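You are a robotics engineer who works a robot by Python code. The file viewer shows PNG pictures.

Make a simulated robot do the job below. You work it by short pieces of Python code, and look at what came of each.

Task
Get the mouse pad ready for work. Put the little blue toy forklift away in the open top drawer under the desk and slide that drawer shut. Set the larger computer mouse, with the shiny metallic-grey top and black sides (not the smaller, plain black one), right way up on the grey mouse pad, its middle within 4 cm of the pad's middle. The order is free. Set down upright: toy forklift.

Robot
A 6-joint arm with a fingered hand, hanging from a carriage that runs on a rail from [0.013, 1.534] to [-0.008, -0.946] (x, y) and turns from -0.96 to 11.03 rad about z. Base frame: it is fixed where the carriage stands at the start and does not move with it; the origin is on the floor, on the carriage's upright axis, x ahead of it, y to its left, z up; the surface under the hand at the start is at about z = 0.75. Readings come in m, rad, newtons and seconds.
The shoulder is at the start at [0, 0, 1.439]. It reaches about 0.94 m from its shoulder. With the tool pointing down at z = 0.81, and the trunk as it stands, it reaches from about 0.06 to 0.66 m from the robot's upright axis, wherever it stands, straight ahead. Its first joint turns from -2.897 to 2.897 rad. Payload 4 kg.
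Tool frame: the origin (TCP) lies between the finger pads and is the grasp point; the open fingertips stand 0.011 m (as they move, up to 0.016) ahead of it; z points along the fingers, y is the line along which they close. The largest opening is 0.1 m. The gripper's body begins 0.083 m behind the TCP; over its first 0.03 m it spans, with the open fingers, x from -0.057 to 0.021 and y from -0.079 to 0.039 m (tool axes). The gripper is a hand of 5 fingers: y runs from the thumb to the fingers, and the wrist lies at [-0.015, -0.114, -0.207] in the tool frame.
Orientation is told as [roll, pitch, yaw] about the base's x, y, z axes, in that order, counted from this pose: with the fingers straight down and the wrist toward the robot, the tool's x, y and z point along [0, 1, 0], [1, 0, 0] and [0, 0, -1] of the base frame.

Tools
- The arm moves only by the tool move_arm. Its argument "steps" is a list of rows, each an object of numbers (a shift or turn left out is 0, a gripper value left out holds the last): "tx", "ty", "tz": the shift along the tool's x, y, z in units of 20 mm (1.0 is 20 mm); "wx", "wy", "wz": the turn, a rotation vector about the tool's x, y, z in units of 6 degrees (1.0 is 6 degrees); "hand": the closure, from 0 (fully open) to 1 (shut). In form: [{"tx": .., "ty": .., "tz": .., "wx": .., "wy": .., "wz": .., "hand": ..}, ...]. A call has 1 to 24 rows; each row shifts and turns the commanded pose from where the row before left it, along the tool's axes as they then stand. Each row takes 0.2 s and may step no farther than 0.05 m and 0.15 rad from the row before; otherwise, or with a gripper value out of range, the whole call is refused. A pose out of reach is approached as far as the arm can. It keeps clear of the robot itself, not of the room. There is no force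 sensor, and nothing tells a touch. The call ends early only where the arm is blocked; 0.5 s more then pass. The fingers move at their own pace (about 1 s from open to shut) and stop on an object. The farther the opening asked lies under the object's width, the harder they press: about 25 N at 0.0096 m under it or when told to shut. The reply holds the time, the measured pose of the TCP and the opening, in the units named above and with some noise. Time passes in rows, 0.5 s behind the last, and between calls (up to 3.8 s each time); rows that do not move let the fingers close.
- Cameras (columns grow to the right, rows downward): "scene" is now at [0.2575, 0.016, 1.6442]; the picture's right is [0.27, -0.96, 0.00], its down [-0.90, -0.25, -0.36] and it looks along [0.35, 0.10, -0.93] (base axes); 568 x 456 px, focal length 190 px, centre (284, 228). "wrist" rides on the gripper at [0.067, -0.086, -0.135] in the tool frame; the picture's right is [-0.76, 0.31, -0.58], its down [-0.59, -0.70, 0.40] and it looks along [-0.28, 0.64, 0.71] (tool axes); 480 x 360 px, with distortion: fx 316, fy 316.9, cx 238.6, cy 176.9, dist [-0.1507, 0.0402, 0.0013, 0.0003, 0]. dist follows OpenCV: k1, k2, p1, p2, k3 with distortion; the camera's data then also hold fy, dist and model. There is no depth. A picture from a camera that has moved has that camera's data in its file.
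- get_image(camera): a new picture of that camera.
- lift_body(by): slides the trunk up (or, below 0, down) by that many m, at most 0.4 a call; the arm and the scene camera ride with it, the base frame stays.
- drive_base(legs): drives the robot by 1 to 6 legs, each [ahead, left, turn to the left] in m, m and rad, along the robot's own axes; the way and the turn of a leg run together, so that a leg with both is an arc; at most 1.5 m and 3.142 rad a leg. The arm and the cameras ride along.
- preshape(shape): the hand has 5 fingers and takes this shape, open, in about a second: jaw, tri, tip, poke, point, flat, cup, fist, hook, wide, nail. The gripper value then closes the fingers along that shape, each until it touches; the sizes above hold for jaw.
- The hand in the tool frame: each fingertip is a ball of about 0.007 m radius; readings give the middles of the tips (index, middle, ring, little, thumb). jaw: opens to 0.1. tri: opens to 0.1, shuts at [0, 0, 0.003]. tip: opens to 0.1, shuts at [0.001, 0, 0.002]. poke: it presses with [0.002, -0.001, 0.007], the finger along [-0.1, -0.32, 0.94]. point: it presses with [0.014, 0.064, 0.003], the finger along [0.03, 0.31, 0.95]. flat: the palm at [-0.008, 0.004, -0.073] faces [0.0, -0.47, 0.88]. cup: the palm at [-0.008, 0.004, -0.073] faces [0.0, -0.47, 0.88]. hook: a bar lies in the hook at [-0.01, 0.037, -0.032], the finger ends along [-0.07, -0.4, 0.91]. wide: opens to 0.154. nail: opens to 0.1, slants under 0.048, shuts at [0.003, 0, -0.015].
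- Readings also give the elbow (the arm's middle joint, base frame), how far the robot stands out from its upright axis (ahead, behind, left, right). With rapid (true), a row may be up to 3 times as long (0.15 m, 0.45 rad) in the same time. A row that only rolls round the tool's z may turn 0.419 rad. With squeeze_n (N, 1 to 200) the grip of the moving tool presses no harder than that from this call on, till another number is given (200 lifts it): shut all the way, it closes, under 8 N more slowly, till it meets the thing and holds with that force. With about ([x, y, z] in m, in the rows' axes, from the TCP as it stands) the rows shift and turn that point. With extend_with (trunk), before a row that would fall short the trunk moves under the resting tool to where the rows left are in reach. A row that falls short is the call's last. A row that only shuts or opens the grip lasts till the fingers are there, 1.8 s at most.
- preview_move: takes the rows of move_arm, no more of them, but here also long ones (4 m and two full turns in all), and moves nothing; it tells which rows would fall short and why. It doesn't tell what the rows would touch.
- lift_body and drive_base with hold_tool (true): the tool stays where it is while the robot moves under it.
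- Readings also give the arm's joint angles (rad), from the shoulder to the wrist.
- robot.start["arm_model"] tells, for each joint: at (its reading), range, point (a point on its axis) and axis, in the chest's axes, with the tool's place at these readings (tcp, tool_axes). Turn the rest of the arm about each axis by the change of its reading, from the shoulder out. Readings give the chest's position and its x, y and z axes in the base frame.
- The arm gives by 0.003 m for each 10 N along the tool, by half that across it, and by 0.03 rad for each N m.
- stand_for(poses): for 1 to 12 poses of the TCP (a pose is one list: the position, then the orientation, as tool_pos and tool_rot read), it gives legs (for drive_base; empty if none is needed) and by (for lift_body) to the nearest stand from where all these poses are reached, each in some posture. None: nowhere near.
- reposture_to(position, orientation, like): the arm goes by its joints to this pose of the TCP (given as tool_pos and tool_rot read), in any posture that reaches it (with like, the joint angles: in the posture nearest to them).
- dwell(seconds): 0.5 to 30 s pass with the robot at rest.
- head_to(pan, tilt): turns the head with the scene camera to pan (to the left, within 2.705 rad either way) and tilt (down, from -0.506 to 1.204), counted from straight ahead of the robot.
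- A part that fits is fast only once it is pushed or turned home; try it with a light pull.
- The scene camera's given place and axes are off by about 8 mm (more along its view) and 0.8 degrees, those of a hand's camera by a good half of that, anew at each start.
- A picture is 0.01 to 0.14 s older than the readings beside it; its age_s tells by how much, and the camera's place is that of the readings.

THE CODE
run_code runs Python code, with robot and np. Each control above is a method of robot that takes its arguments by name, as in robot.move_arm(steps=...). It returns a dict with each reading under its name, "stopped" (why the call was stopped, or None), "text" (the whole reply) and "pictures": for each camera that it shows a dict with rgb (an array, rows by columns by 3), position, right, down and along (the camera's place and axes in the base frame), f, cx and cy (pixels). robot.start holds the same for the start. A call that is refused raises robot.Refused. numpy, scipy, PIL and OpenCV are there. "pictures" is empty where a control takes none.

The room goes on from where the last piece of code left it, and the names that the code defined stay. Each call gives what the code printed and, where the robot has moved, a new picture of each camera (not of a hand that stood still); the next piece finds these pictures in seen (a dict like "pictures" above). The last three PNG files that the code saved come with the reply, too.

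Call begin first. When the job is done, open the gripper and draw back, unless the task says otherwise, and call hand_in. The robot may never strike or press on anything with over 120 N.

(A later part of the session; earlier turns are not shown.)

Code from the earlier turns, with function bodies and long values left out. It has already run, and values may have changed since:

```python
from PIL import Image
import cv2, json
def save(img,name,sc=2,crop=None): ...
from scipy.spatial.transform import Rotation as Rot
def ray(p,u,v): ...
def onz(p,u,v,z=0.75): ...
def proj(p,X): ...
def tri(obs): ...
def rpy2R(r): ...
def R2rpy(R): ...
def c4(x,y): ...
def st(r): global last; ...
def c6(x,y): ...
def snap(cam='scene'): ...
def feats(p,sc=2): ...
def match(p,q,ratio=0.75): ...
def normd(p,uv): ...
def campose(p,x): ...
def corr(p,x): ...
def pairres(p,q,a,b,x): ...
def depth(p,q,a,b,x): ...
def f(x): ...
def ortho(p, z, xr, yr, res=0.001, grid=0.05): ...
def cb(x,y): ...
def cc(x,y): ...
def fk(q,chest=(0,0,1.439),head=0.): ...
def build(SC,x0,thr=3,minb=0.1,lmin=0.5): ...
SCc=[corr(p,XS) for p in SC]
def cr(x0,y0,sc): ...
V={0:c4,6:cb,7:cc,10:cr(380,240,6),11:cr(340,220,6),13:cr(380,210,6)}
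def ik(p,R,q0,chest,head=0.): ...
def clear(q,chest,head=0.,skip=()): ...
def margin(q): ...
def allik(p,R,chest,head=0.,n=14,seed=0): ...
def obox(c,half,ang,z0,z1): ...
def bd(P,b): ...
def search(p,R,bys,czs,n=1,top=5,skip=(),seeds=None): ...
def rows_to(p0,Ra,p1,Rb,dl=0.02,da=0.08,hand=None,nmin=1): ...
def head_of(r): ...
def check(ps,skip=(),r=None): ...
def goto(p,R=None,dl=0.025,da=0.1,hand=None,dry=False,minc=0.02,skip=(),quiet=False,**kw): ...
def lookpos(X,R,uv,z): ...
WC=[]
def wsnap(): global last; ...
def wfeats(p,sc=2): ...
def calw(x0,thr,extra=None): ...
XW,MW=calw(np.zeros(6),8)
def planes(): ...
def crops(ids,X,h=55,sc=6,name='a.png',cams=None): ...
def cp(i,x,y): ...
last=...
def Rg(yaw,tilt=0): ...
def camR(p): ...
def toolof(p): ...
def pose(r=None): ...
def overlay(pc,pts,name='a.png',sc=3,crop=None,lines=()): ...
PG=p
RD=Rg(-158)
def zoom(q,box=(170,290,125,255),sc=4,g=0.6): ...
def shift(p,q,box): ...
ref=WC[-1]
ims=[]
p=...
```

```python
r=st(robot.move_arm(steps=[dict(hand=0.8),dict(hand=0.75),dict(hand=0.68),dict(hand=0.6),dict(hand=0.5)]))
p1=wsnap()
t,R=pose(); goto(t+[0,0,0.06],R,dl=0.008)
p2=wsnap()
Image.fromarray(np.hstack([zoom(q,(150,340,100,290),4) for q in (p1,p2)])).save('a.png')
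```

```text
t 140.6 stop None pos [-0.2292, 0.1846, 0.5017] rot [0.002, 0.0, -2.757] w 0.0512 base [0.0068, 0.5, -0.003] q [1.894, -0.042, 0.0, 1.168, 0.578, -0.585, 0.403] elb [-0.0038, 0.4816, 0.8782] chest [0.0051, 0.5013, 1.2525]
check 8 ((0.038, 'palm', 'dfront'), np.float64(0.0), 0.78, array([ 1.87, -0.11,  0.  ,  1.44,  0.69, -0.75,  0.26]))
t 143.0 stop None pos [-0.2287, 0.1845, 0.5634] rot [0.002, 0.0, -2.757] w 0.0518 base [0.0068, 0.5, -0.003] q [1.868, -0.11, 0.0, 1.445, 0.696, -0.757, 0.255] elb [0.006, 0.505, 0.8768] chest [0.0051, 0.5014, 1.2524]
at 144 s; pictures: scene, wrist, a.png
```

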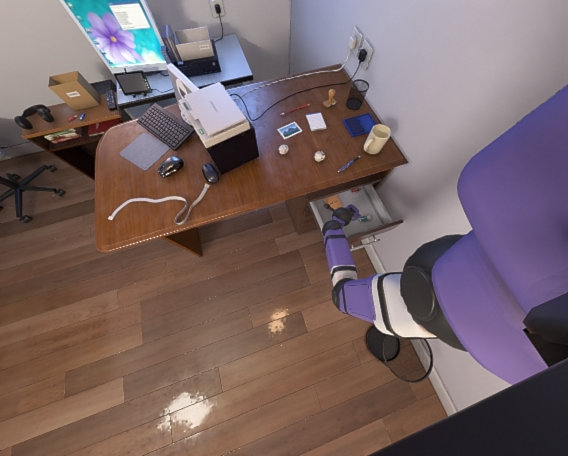

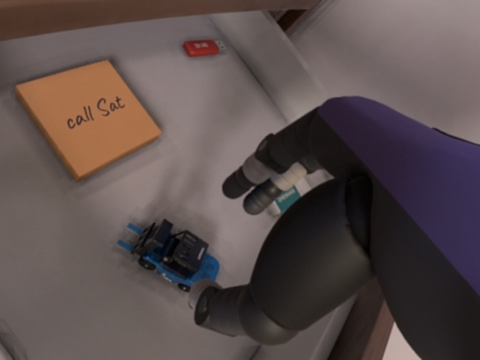

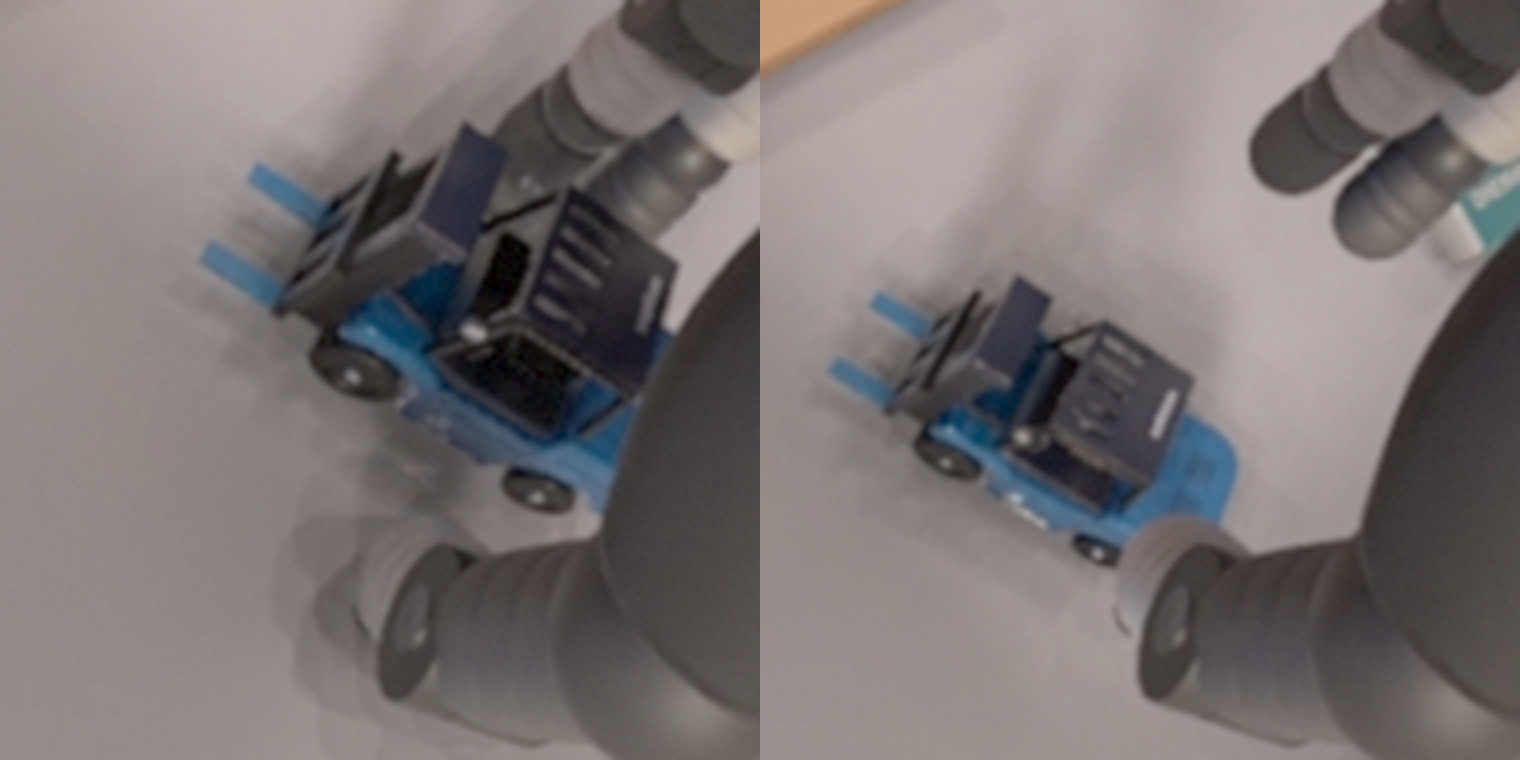

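```python
r=st(robot.lift_body(by=0.1))
PF=wsnap()
def Rpush(down,yaw=-90,roll=0):
    return rpy2R([0,0,np.radians(yaw)])@Rot.from_euler('x',-(90-down),degrees=True).as_matrix()@Rot.from_euler('z',roll,degrees=True).as_matrix()
print(Rpush(30))
res=[]
for down,yaw,roll in [(30,-90,0),(20,-90,0),(30,-110,0),(20,-110,0),(20,-110,-45),(20,-110,45),(10,-110,-90),(10,-110,90)]:
  R=Rpush(down,yaw,roll);best=[]
  for by in np.arange(0.55,1.0,0.1):
    for cz in np.arange(0.98,1.25,0.06):
        ch=(0.0085*by,by,cz);q=np.array([1.9,-0.2,0,1.4,0,0,0]);mm=9;cl=(9,);ok=True
        for y in (0.38,0.21,0.045):
            q,e=ik(np.array([-0.15,y,0.52]),R,q,ch)
            if e>1e-3: ok=False;break
            mm=min(mm,margin(q));cl=min(cl,clear(q,ch,skip=('dfront','cab'))[0])
        if ok: best.append((round(mm,2),cl,round(by,2),round(cz,2),q.round(2)))
  best.sort(key=lambda o:-o[0]);print(down,yaw,roll,best[:2])
```

```text
t 145.3 stop None pos [-0.2298, 0.1846, 0.6627] rot [0.002, 0.0, -2.757] w 0.0518 base [0.0068, 0.5, -0.003] q [1.868, -0.108, 0.0, 1.443, 0.696, -0.757, 0.253] elb [0.0023, 0.5026, 0.977] chest [0.0047, 0.5022, 1.3504]
[[ 1.     0.     0.   ]
 [ 0.    -0.5   -0.866]
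 [ 0.     0.866 -0.5  ]]
30 -90 0 [(0.03, (0.135, 'palm', 'desk'), np.float64(0.75), np.float64(0.98), array([ 1.99,  0.51,  0.  ,  0.7 , -0.47,  0.45, -0.16]))]
20 -90 0 []
30 -110 0 [(0.54, (0.135, 'palm', 'desk'), np.float64(0.75), np.float64(0.98), array([1.72, 0.42, 0.  , 0.85, 0.21, 0.41, 0.06])), (0.22, (0.135, 'palm', 'desk'), np.float64(0.55), np.float64(1.04), array([ 1.86, -0.12,  0.  ,  1.36,  0.07,  0.45,  0.02]))]
20 -110 0 [(0.36, (0.152, 'palm', 'desk'), np.float64(0.75), np.float64(0.98), array([1.71, 0.59, 0.  , 0.4 , 0.31, 0.86, 0.18])), (0.22, (0.152, 'palm', 'desk'), np.float64(0.55), np.float64(0.98), array([ 1.86, -0.13,  0.  ,  1.43,  0.07,  0.57,  0.02]))]
20 -110 -45 [(0.03, (0.136, 'palm', 'desk'), np.float64(0.75), np.float64(0.98), array([ 2.  ,  0.52,  0.  ,  0.67, -0.59,  0.45, -0.94]))]
20 -110 45 [(0.18, (0.155, 'cam', 'desk'), np.float64(0.55), np.float64(0.98), array([ 1.4 , -0.01,  0.  ,  1.35,  1.  ,  0.26,  0.93])), (0.11, (0.155, 'cam', 'desk'), np.float64(0.55), np.float64(1.04), array([1.39, 0.11, 0.  , 0.96, 1.09, 0.39, 1.18]))]
10 -110 -90 [(0.07, (0.133, 'palm', 'desk'), np.float64(0.55), np.float64(1.1), array([-0.73, -0.86,  0.  ,  0.73,  1.36, -0.4 ,  0.31])), (0.02, (0.133, 'palm', 'desk'), np.float64(0.55), np.float64(1.04), array([-0.73, -1.08,  0.  ,  1.15,  1.45, -0.43,  0.09]))]
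10 -110 90 []
at 146 s; pictures: scene, wrist
```

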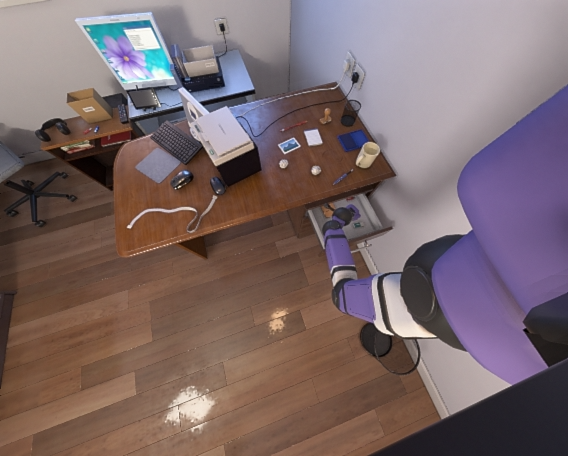

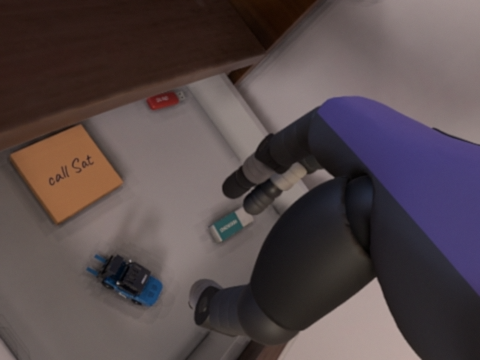

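```python
for down,yaw,roll,x in [(35,-110,0,-0.15),(40,-105,0,-0.15),(45,-105,0,-0.15),(40,-110,0,-0.15),(35,-120,0,-0.15),(40,-120,0,-0.29)]:
  R=Rpush(down,yaw,roll);best=[]
  for by in np.arange(0.6,0.86,0.05):
    for cz in np.arange(0.98,1.15,0.04):
        ch=(0.0085*by,by,cz);q=np.array([1.9,-0.2,0,1.8,0,-0.3,0]);mm=9;cl=(9,);ok=True;qs=[]
        for y in (0.37,0.21,0.045):
            q,e=ik(np.array([x,y,0.525]),R,q,ch)
            if e>1e-3: ok=False;break
            mm=min(mm,margin(q));cl=min(cl,clear(q,ch,skip=('dfront','cab'))[0]);qs.append(q.round(2))
        if ok: best.append((round(mm,2),cl,round(by,2),round(cz,2),qs))
  best.sort(key=lambda o:-o[0]);print(down,yaw,roll,x);[print('   ',b) for b in best[:2]]
```

```text
35 -110 0 -0.15
    (0.62, (0.121, 'palm', 'desk'), np.float64(0.75), np.float64(0.98), [array([ 2.24, -0.48,  0.  ,  1.91, -0.33,  0.17, -0.05]), array([ 1.83, -0.1 ,  0.  ,  1.61,  0.09,  0.09,  0.01]), array([1.72, 0.39, 0.  , 0.99, 0.2 , 0.23, 0.04])])
    (0.62, (0.121, 'palm', 'desk'), np.float64(0.75), np.float64(1.02), [array([ 2.25, -0.45,  0.  ,  1.76, -0.34,  0.28, -0.09]), array([ 1.83, -0.07,  0.  ,  1.46,  0.09,  0.22,  0.02]), array([1.72, 0.45, 0.  , 0.75, 0.21, 0.4 , 0.08])])
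40 -105 0 -0.15
    (0.67, (0.113, 'palm', 'desk'), np.float64(0.8), np.float64(0.98), [array([ 2.19, -0.35,  0.  ,  1.89, -0.36, -0.02, -0.01]), array([ 1.88,  0.04,  0.  ,  1.53, -0.05, -0.04, -0.  ]), array([1.77, 0.56, 0.  , 0.76, 0.06, 0.19, 0.02])])
    (0.42, (0.113, 'palm', 'desk'), np.float64(0.75), np.float64(0.98), [array([ 2.44, -0.45,  0.  ,  1.95, -0.61,  0.  , -0.04]), array([ 1.94, -0.09,  0.  ,  1.67, -0.1 , -0.06,  0.  ]), array([1.79, 0.37, 0.  , 1.08, 0.04, 0.07, 0.  ])])
45 -105 0 -0.15
    (0.62, (0.104, 'palm', 'desk'), np.float64(0.8), np.float64(0.98), [array([ 2.18, -0.35,  0.  ,  1.95, -0.35, -0.17,  0.01]), array([ 1.88,  0.05,  0.  ,  1.58, -0.05, -0.19,  0.  ]), array([1.77, 0.55, 0.  , 0.84, 0.06, 0.03, 0.01])])
    (0.52, (0.104, 'palm', 'desk'), np.float64(0.8), np.float64(1.02), [array([ 2.18, -0.33,  0.  ,  1.81, -0.35, -0.06, -0.03]), array([ 1.88,  0.06,  0.  ,  1.44, -0.04, -0.07, -0.  ]), array([1.77, 0.64, 0.  , 0.56, 0.06, 0.23, 0.02])])
40 -110 0 -0.15
    (0.66, (0.112, 'palm', 'desk'), np.float64(0.8), np.float64(0.98), [array([ 2.02, -0.37,  0.  ,  1.9 , -0.1 , -0.01, -0.  ]), array([ 1.79,  0.04,  0.  ,  1.53,  0.13, -0.04,  0.  ]), array([1.71, 0.57, 0.  , 0.74, 0.21, 0.2 , 0.05])])
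    (0.63, (0.112, 'palm', 'desk'), np.float64(0.75), np.float64(1.02), [array([ 2.23, -0.46,  0.  ,  1.83, -0.31,  0.13, -0.06]), array([ 1.83, -0.08,  0.  ,  1.53,  0.09,  0.07,  0.01]), array([1.73, 0.42, 0.  , 0.86, 0.2 , 0.22, 0.05])])
35 -120 0 -0.15
    (0.66, (0.12, 'palm', 'desk'), np.float64(0.75), np.float64(0.98), [array([ 1.69, -0.48,  0.  ,  1.91,  0.41,  0.17,  0.06]), array([ 1.62, -0.06,  0.  ,  1.57,  0.48,  0.09,  0.03]), array([1.6 , 0.45, 0.  , 0.88, 0.51, 0.25, 0.12])])
    (0.59, (0.12, 'palm', 'desk'), np.float64(0.7), np.float64(1.06), [array([ 1.76, -0.52,  0.  ,  1.66,  0.38,  0.44,  0.15]), array([ 1.62, -0.12,  0.  ,  1.37,  0.5 ,  0.32,  0.15]), array([1.59, 0.43, 0.  , 0.62, 0.58, 0.48, 0.27])])
40 -120 0 -0.29
    (0.31, (0.111, 'palm', 'desk'), np.float64(0.75), np.float64(0.98), [array([ 2.55, -0.27,  0.  ,  1.83, -0.45, -0.04, -0.01]), array([ 2.1 ,  0.05,  0.  ,  1.51, -0.01, -0.04, -0.  ]), array([1.92, 0.54, 0.  , 0.8 , 0.18, 0.17, 0.04])])
    (0.31, (0.111, 'palm', 'desk'), np.float64(0.75), np.float64(1.02), [array([ 2.55, -0.25,  0.  ,  1.68, -0.45,  0.07, -0.06]), array([ 2.1 ,  0.07,  0.  ,  1.36, -0.01,  0.08, -0.  ]), array([1.91, 0.66, 0.  , 0.44, 0.2 , 0.4 , 0.09])])
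at 146 s; pictures: none, as the robot has not moved
```

```python
r=st(robot.drive_base(legs=[[0,0.26,0]]))
wsnap()
RP=Rpush(35,-108)
goto([-0.16,0.42,0.76],Rg(-115))
wsnap()
goto([-0.16,0.40,0.875],RP)
r=st(robot.move_arm(steps=[dict(hand=0.98)],squeeze_n=15))
r=st(robot.lift_body(by=-0.2))
r=st(robot.head_to(pan=-1.75,tilt=1.0))
wsnap()
Image.fromarray(np.hstack([p['rgb'] for p in WC[-3:]])).save('a.png')
```

```text
t 147.9 stop None pos [-0.2273, 0.4426, 0.6633] rot [0.002, 0.0, -2.757] w 0.0518 base [0.008, 0.7588, 0.001] q [1.868, -0.108, 0.0, 1.445, 0.698, -0.759, 0.253] elb [0.0064, 0.7617, 0.9801] chest [0.0068, 0.7622, 1.3498]
check 8 ((0.209, 'palm', 'dfront'), np.float64(0.0), 0.66, array([ 2.11, -0.27,  0.  ,  1.91, -0.12, -0.99,  0.01]))
t 150.6 stop None pos [-0.16, 0.4202, 0.7595] rot [-0.005, 0.0, -2.008] w 0.0518 base [0.0069, 0.7595, 0.003] q [2.114, -0.267, 0.0, 1.906, -0.117, -0.991, 0.009] elb [0.0383, 0.8132, 0.9814] chest [0.0047, 0.7626, 1.3508]
check 10 ((0.282, 'palm', 'dfront'), np.float64(0.0), 0.35, array([ 2.51, -0.46,  0.  ,  1.82, -0.65,  0.2 , -0.13]))
t 154.2 stop None pos [-0.1617, 0.398, 0.8733] rot [0.005, -0.955, -1.892] w 0.0519 base [0.0069, 0.7595, 0.003] q [2.519, -0.459, 0.0, 1.824, -0.649, 0.194, -0.12] elb [0.1122, 0.8372, 1.0003] chest [0.0048, 0.7626, 1.3508]
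t 158.6 stop None pos [-0.1616, 0.3978, 0.8733] rot [0.005, -0.955, -1.892] w 0.0049 base [0.0069, 0.7595, 0.003] q [2.517, -0.459, 0.0, 1.824, -0.648, 0.194, -0.12] elb [0.1122, 0.8372, 1.0003] chest [0.0047, 0.7626, 1.3508]
t 161.5 stop None pos [-0.1615, 0.3975, 0.6768] rot [0.005, -0.955, -1.892] w 0.0032 base [0.0069, 0.7595, 0.003] q [2.513, -0.457, 0.0, 1.826, -0.646, 0.192, -0.119] elb [0.1128, 0.84, 0.7996] chest [0.0069, 0.7608, 1.1515]
t 162.7 stop None pos [-0.1615, 0.3975, 0.6764] rot [0.005, -0.955, -1.892] w 0.0032 base [0.0069, 0.7595, 0.003] q [2.515, -0.457, 0.0, 1.824, -0.646, 0.194, -0.12] elb [0.1128, 0.84, 0.7996] chest [0.0069, 0.7608, 1.1515]
at 163 s; pictures: scene, wrist, a.png
```

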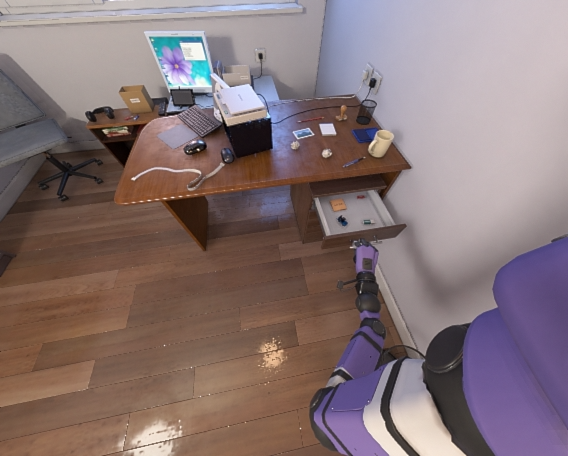

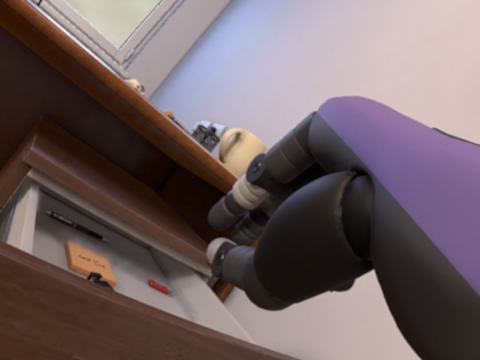

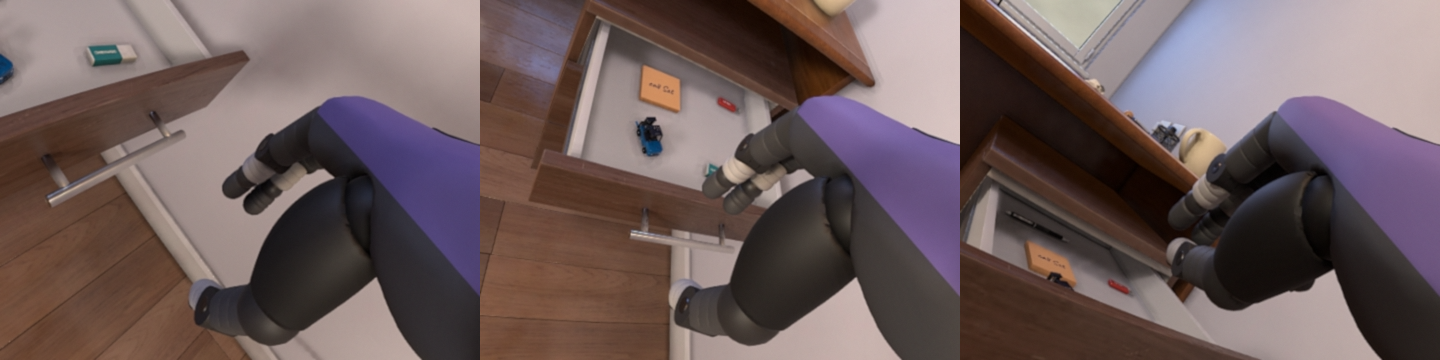

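```python
WCc=[corr(p,XW) for p in WC];n=len(WC);print(n)
g=lambda im:(255*(im/255.)**0.7).astype(np.uint8)
save(g(WC[n-3]['rgb']),'a.png',4,(0,0,280,240))
save(g(WC[n-2]['rgb']),'b.png',4,(0,0,330,280))
Image.fromarray(np.hstack([cv2.resize(g(WC[i]['rgb'][a:a+200,b:b+170]),None,fx=4,fy=4,interpolation=cv2.INTER_CUBIC) for i,a,b in ((15,0,0),(n-1,100,0))])).save('c.png')
```

```text
31
at 163 s; pictures: a.png, b.png, c.png
```

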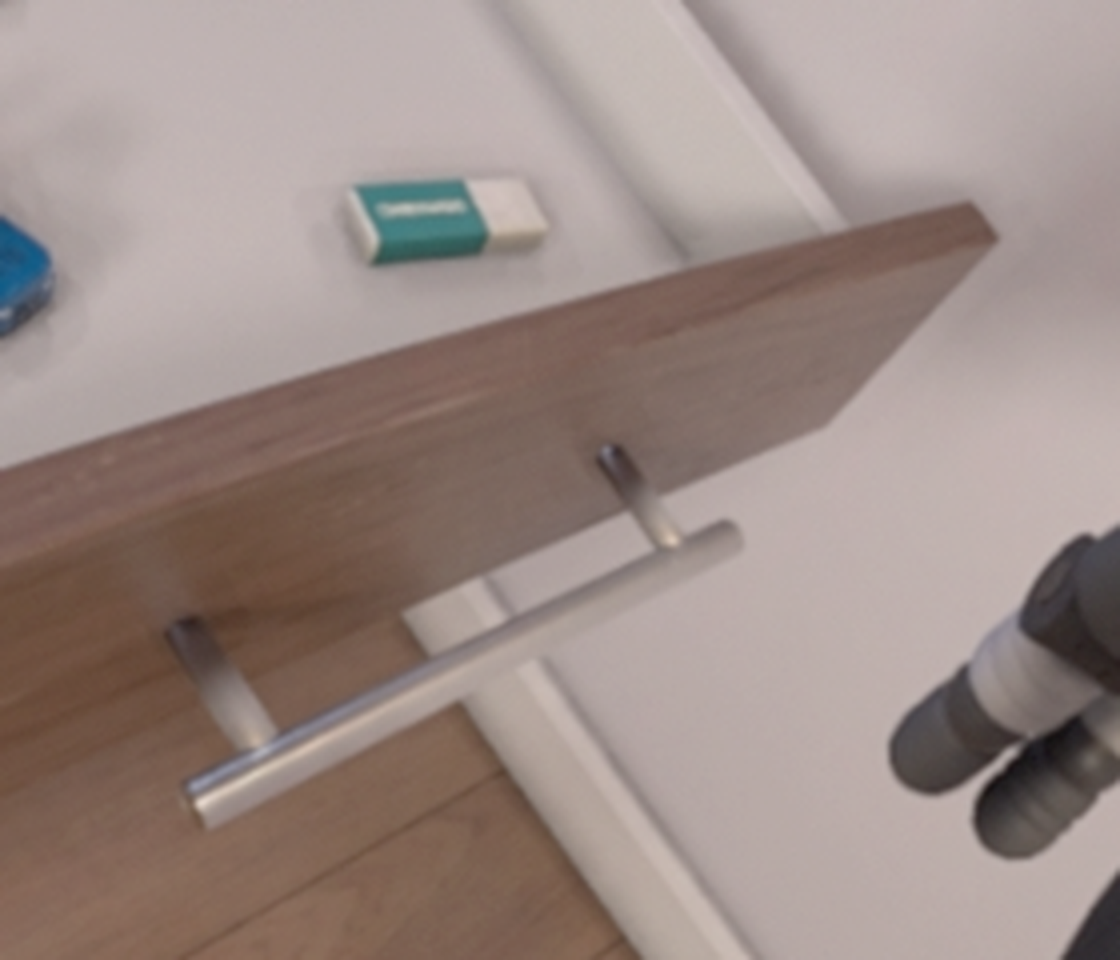

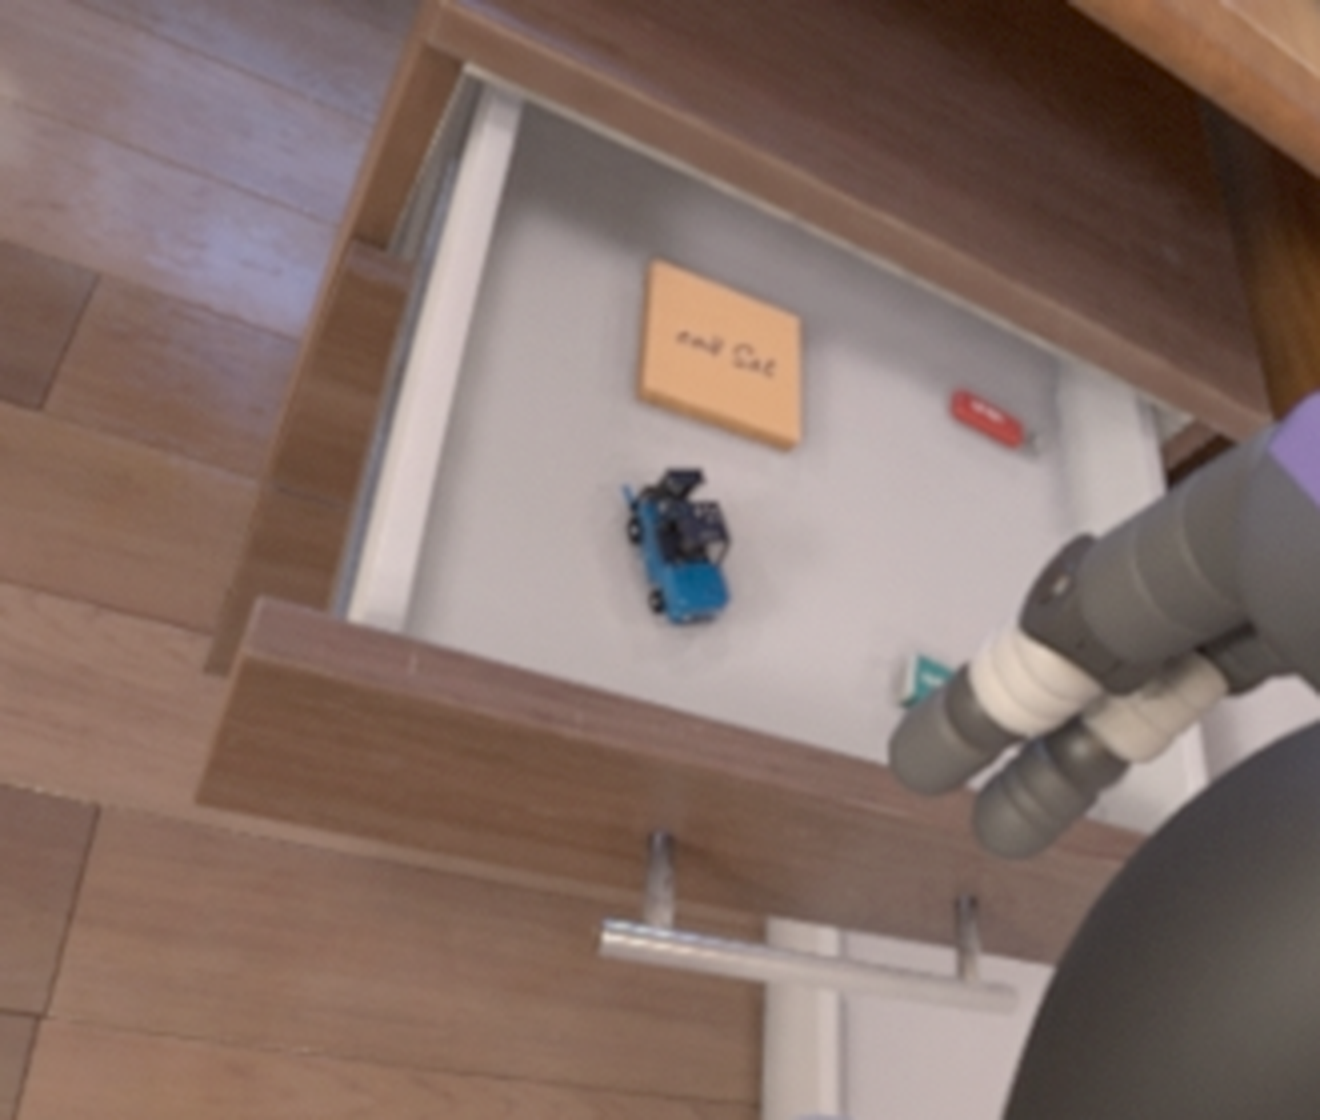

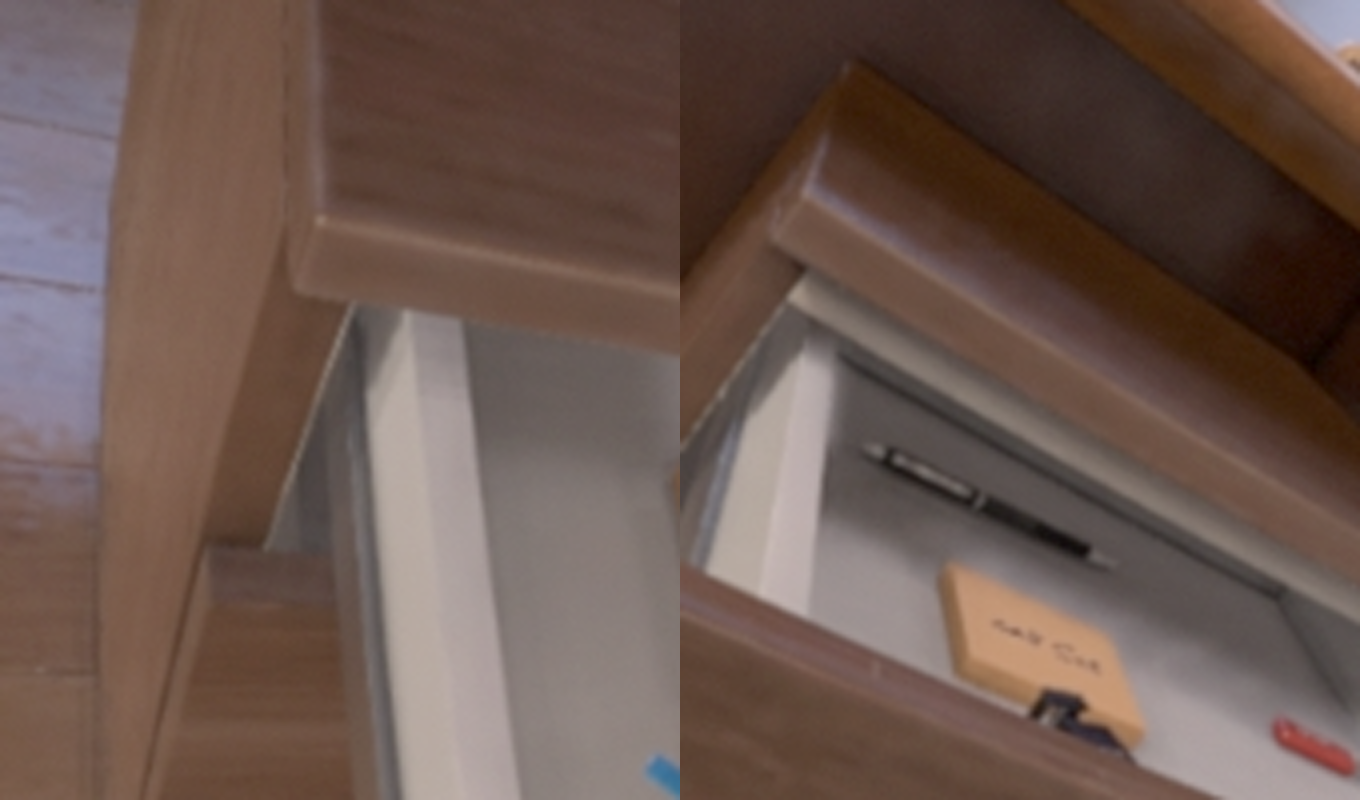

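```python
A=lambda x,y:(WCc[28],x/4-.5,y/4-.5);B=lambda x,y:(WCc[29],x/4-.5,y/4-.5);C=lambda x,y:(WCc[15],x/4-.5,y/4-.5);D=lambda x,y:(WCc[30],(x-680)/4-.5,100+y/4-.5)
Sx=lambda i,x,y:(SCc[i],*V[i](x,y))
for nme,o in dict(handleL=[A(195,806),B(603,938)],postL=[A(185,628),B(661,840)],postR=[A(611,455),B(966,903)],
  cabTopL=[B(443,3),C(321,218),D(807,192)],cabTopL_low=[B(424,40),C(293,290),D(770,240)],
  d2in=[B(352,238),C(206,545)],d2out=[B(345,268),C(211,597)],d2in_b=[B(392,252),C(266,548)],
  frontTopL=[B(244,657),Sx(10,218,528),Sx(13,265,535)],frontBotL=[B(196,802),Sx(10,105,500),Sx(13,173,578)],frontTopR=[A(997,238),Sx(11,1050,768),Sx(6,568,925)]).items():
    print(nme,*tri(o))
print(onz(*B(244,657),0.575),onz(*B(260,597),0.575),onz(*A(997,238),0.575),onz(*A(970,202),0.575))
```

```text
handleL [-0.2036  0.3466  0.52  ] [0.0006, 0.0006]
postL [-0.2262  0.3054  0.5088] [0.0, 0.0]
postR [-0.3547  0.3069  0.5118] [0.0, 0.0]
cabTopL [-0.0809  0.0568  0.5976] [0.0012, 0.0008, 0.0007]
cabTopL_low [-0.0802  0.0558  0.5778] [0.001, 0.0001, 0.001]
d2in [-0.0816  0.0382  0.4527] [0.0002, 0.0002]
d2out [-0.083   0.0504  0.4465] [0.0004, 0.0004]
d2in_b [-0.0982  0.0368  0.4515] [0.001, 0.001]
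frontTopL [-0.0804  0.3063  0.5771] [0.0035, 0.0026, 0.001]
frontBotL [-0.0799  0.3041  0.465 ] [0.0041, 0.0011, 0.003]
frontTopR [-0.5045  0.3036  0.566 ] [0.0004, 0.002, 0.0015]
[-0.0803  0.3092  0.575 ] [-0.0804  0.2911  0.575 ] [-0.4895  0.3076  0.575 ] [-0.4894  0.2924  0.575 ]
at 163 s; pictures: none, as the robot has not moved
```

```python
tips=np.array(last['fingertips']);off=(tips@RP.T);print(off)
lead=-off[:,1].min()+0.007;print('lead',lead)
r=st(robot.lift_body(by=-0.15))
goto([-0.14,0.307+lead+0.02,0.518],RP,dl=0.012,skip=('dfront',))
p=wsnap();print(toolof(p)[0],R2rpy(toolof(p)[1]))
print(goto([-0.14,0.055+lead,0.518],RP,dry=True,skip=('dfront',)))
t,R=pose();rows,ps=rows_to(t,R,np.array([-0.14,0.05+lead,0.518]),RP,0.02);print(robot.preview_move(steps=rows)['text'])
```

```text
[[ 0.0068 -0.0091  0.0054]
 [-0.0113 -0.0044  0.0047]
 [-0.0092  0.049   0.0093]
 [-0.016   0.0573  0.0145]
 [ 0.0003  0.0026 -0.0101]]
lead 0.01613882537422648
t 165.5 stop None pos [-0.161, 0.3963, 0.5245] rot [0.005, -0.955, -1.892] w 0.0032 base [0.0069, 0.7595, 0.003] q [2.512, -0.457, 0.0, 1.822, -0.644, 0.195, -0.12] elb [0.1098, 0.837, 0.6488] chest [0.0058, 0.7619, 1.0022]
check 5 ((0.33, 'palm', 'cab'), np.float64(0.0), 0.45, array([ 2.07, -0.38,  0.  ,  1.76, -0.19,  0.23, -0.04]))
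t 167.1 stop None pos [-0.1385, 0.3438, 0.5182] rot [0.009, -0.964, -1.891] w 0.0032 base [0.0069, 0.7595, 0.003] q [2.066, -0.382, 0.0, 1.756, -0.19, 0.232, -0.033] elb [0.0559, 0.8512, 0.642] chest [0.0059, 0.7621, 1.0022]
[-0.1399  0.344   0.5171] [ 0.0068 -0.9638 -1.8887]
check 11 ((0.058, 'palm', 'cab'), np.float64(0.0), 0.83, array([1.73, 0.36, 0.  , 0.93, 0.16, 0.31, 0.04]))
((0.058, 'palm', 'cab'), np.float64(0.0), 0.83, array([1.73, 0.36, 0.  , 0.93, 0.16, 0.31, 0.04]))
every row is in reach
fingertips at the last pose, as now bent (base frame): [[-0.133, 0.056, 0.524], [-0.15, 0.06, 0.522], [-0.149, 0.114, 0.528], [-0.155, 0.122, 0.533], [-0.138, 0.068, 0.509]]
at 168 s; pictures: scene, wrist
```

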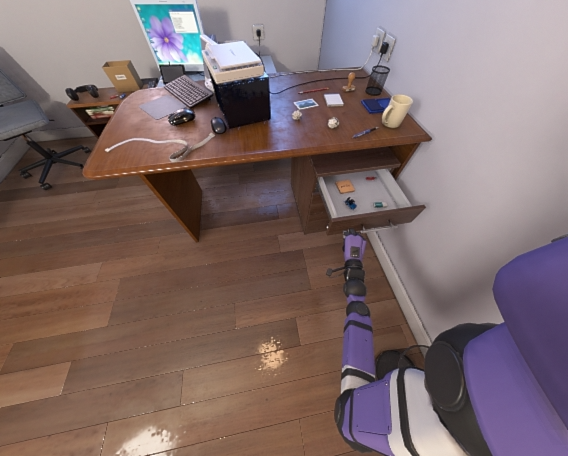

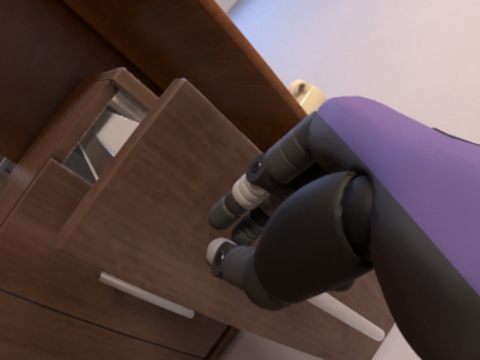

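```python
goto([-0.14,0.26,0.518],RP,dl=0.004,skip=('dfront',))
p=wsnap();print(toolof(p)[0],R2rpy(toolof(p)[1]),last['fingertips'])
q=snap();save(q['rgb'],'a.png',6,(290,130,440,260))
```

```text
check 21 ((0.247, 'palm', 'cab'), np.float64(0.0), 0.78, array([ 1.87, -0.18,  0.  ,  1.6 ,  0.01,  0.19,  0.  ]))
t 172.2 stop None pos [-0.1393, 0.2621, 0.5173] rot [-0.012, -0.956, -1.88] w 0.0064 base [0.0069, 0.7595, 0.003] q [1.873, -0.183, 0.0, 1.602, 0.01, 0.183, -0.005] elb [0.0152, 0.7929, 0.6302] chest [0.0068, 0.7633, 1.0015]
[-0.1398  0.261   0.5173] [-0.0134 -0.9571 -1.8739] [[0.0089, 0.0059, 0.0018], [-0.0083, 0.0107, 0.0051], [-0.0239, -0.0175, -0.0412], [-0.0329, -0.0165, -0.0489], [0.0001, -0.0091, 0.003]]
at 173 s; pictures: scene, wrist, a.png
```

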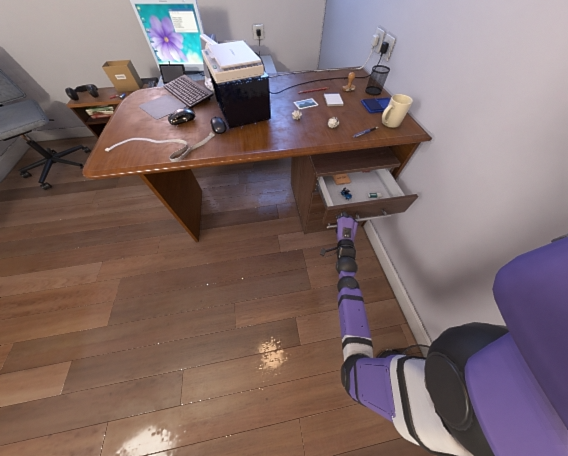

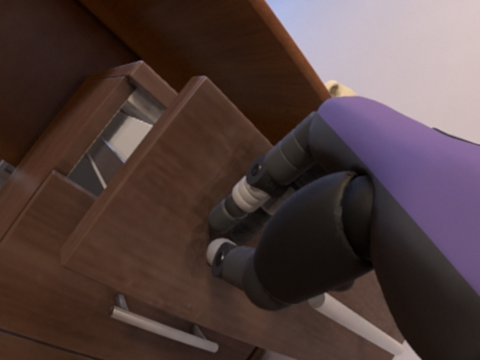

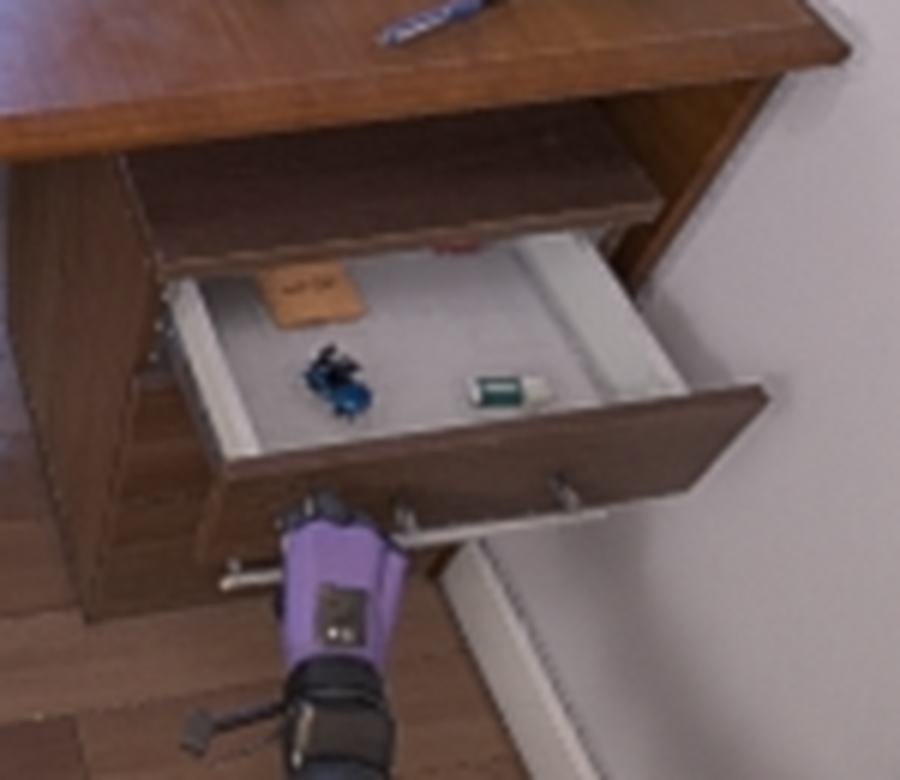

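```python
goto([-0.14,0.18,0.518],RP,dl=0.004,skip=('dfront',))
q1=snap()
goto([-0.14,0.088,0.518],RP,dl=0.004,skip=('dfront',))
p=wsnap();print(toolof(p)[0],R2rpy(toolof(p)[1]),last['fingertips'])
q=snap()
Image.fromarray(np.hstack([cv2.resize(x['rgb'][130:240,295:435],None,fx=5,fy=5,interpolation=cv2.INTER_CUBIC) for x in (q1,q)])).save('a.png')
save(g(p['rgb']),'b.png',3,(0,0,320,360))
```

```text
check 21 ((0.167, 'palm', 'cab'), np.float64(0.0), 0.97, array([1.79, 0.03, 0.  , 1.38, 0.09, 0.19, 0.01]))
t 177.7 stop None pos [-0.1407, 0.1799, 0.5175] rot [0.002, -0.96, -1.887] w 0.0025 base [0.0069, 0.7595, 0.002] q [1.787, 0.028, 0.0, 1.382, 0.098, 0.195, 0.017] elb [-0.0043, 0.7163, 0.6341] chest [0.0067, 0.7632, 1.0016]
check 24 ((0.075, 'palm', 'cab'), np.float64(0.0), 0.98, array([1.74, 0.31, 0.  , 1.02, 0.15, 0.28, 0.04]))
t 183.1 stop None pos [-0.1389, 0.0825, 0.5215] rot [0.005, -0.966, -1.891] w 0.0046 base [0.0069, 0.7594, 0.003] q [1.731, 0.314, 0.0, 1.016, 0.157, 0.279, 0.04] elb [-0.0169, 0.6163, 0.6607] chest [0.0069, 0.7609, 1.0025]
[-0.1392  0.0839  0.5215] [ 0.0035 -0.9645 -1.8891] [[0.0091, 0.0093, 0.0033], [-0.0078, 0.0085, 0.0043], [-0.0239, -0.0175, -0.0412], [-0.0329, -0.0165, -0.0489], [0.0001, -0.0091, 0.003]]
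at 184 s; pictures: scene, wrist, a.png, b.png
```

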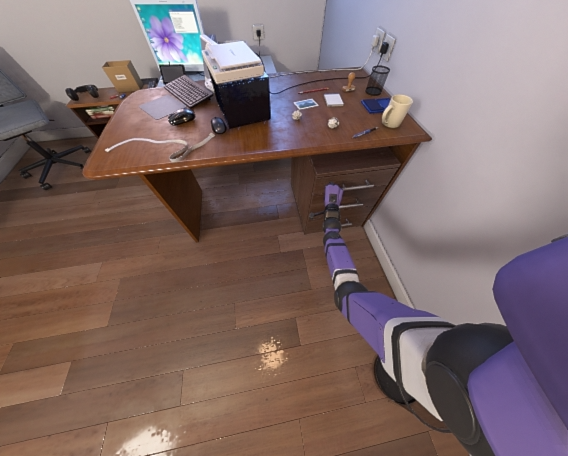

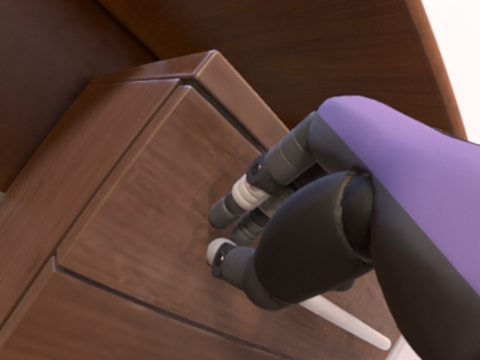

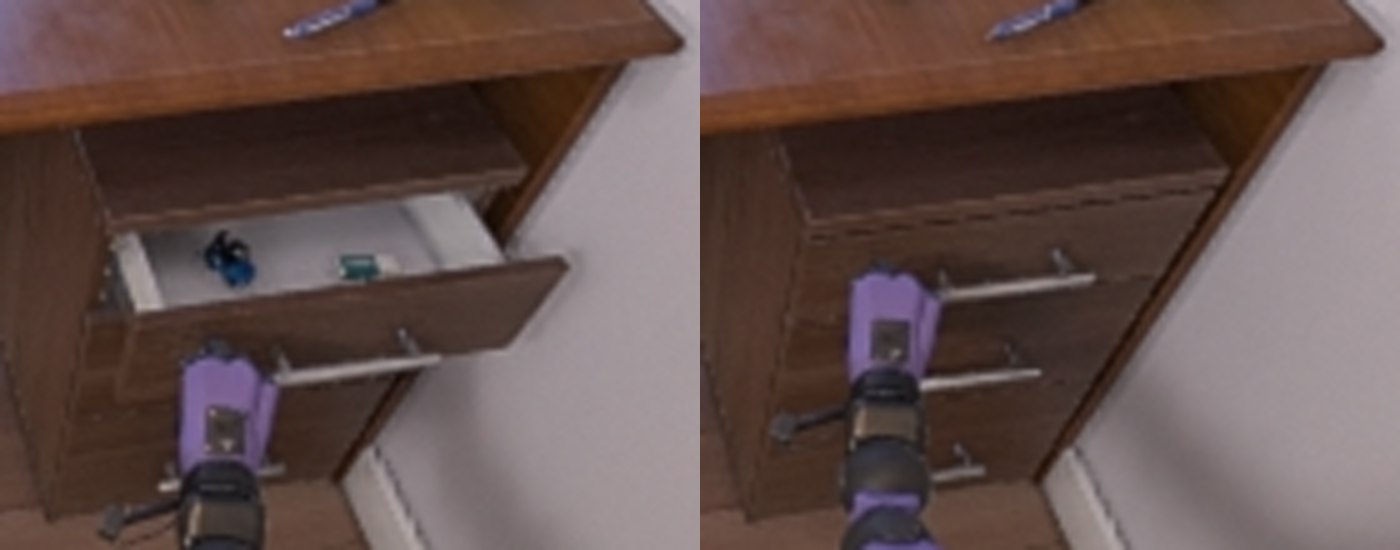

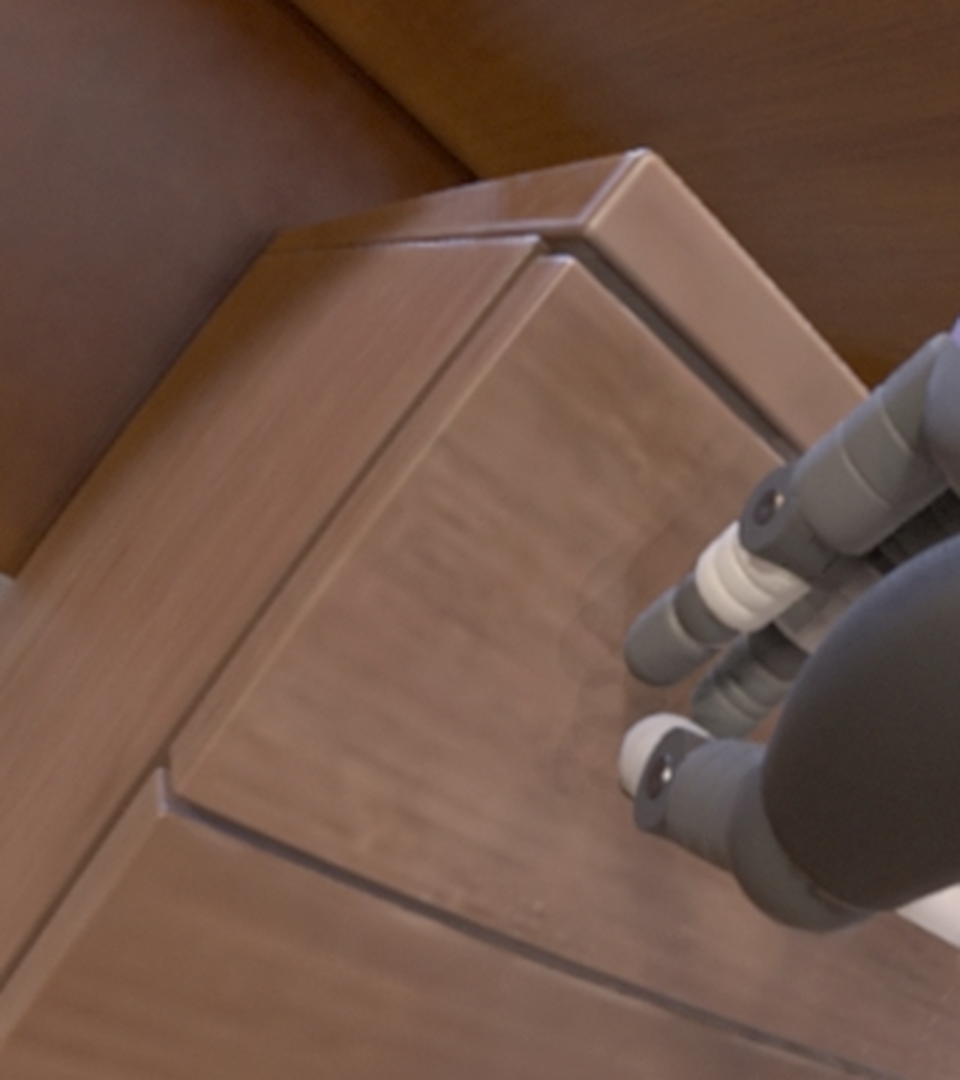

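```python
pc=corr(WC[-1],XW)
def onx(p,u,v,x):
    o,d=ray(p,u,v); return o+d*(x-o[0])/d[0]
for nme,(u,v) in dict(topL=(570,257),botL=(177,795),d2=(163,812),cabtop=(587,230),botL_in=(170,752),d2_in=(160,770)).items(): print(nme,onx(pc,u/3-.5,v/3-.5,-0.081))
goto([-0.14,0.16,0.525],RP,dl=0.012,skip=('dfront',))
goto([-0.10,0.25,0.54],RP,dl=0.02,skip=('dfront',))
p=wsnap()
save(g(p['rgb']),'b.png',3,(0,0,400,360))
```

```text
topL [-0.081   0.0547  0.5722]
botL [-0.081   0.0599  0.4612]
d2 [-0.081   0.059   0.4572]
cabtop [-0.081   0.0525  0.5786]
botL_in [-0.081   0.0428  0.4604]
d2_in [-0.081   0.0442  0.4572]
check 7 ((0.082, 'palm', 'cab'), np.float64(0.0), 1.04, array([1.78, 0.07, 0.  , 1.35, 0.1 , 0.18, 0.02]))
t 185.5 stop None pos [-0.1397, 0.1612, 0.5245] rot [0.004, -0.964, -1.891] w 0.0022 base [0.0069, 0.7595, 0.003] q [1.775, 0.075, 0.0, 1.347, 0.108, 0.185, 0.019] elb [-0.0091, 0.6961, 0.6344] chest [0.0061, 0.7631, 1.0018]
check 5 ((0.167, 'palm', 'cab'), np.float64(0.0), 0.89, array([ 1.68, -0.19,  0.  ,  1.68,  0.2 ,  0.12,  0.02]))
t 187.2 stop None pos [-0.0999, 0.2477, 0.5426] rot [0.005, -0.954, -1.89] w 0.0022 base [0.0069, 0.7595, 0.003] q [1.676, -0.188, 0.0, 1.684, 0.209, 0.105, 0.017] elb [0.0097, 0.7936, 0.6335] chest [0.0062, 0.7628, 1.0018]
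at 188 s; pictures: scene, wrist, b.png
```

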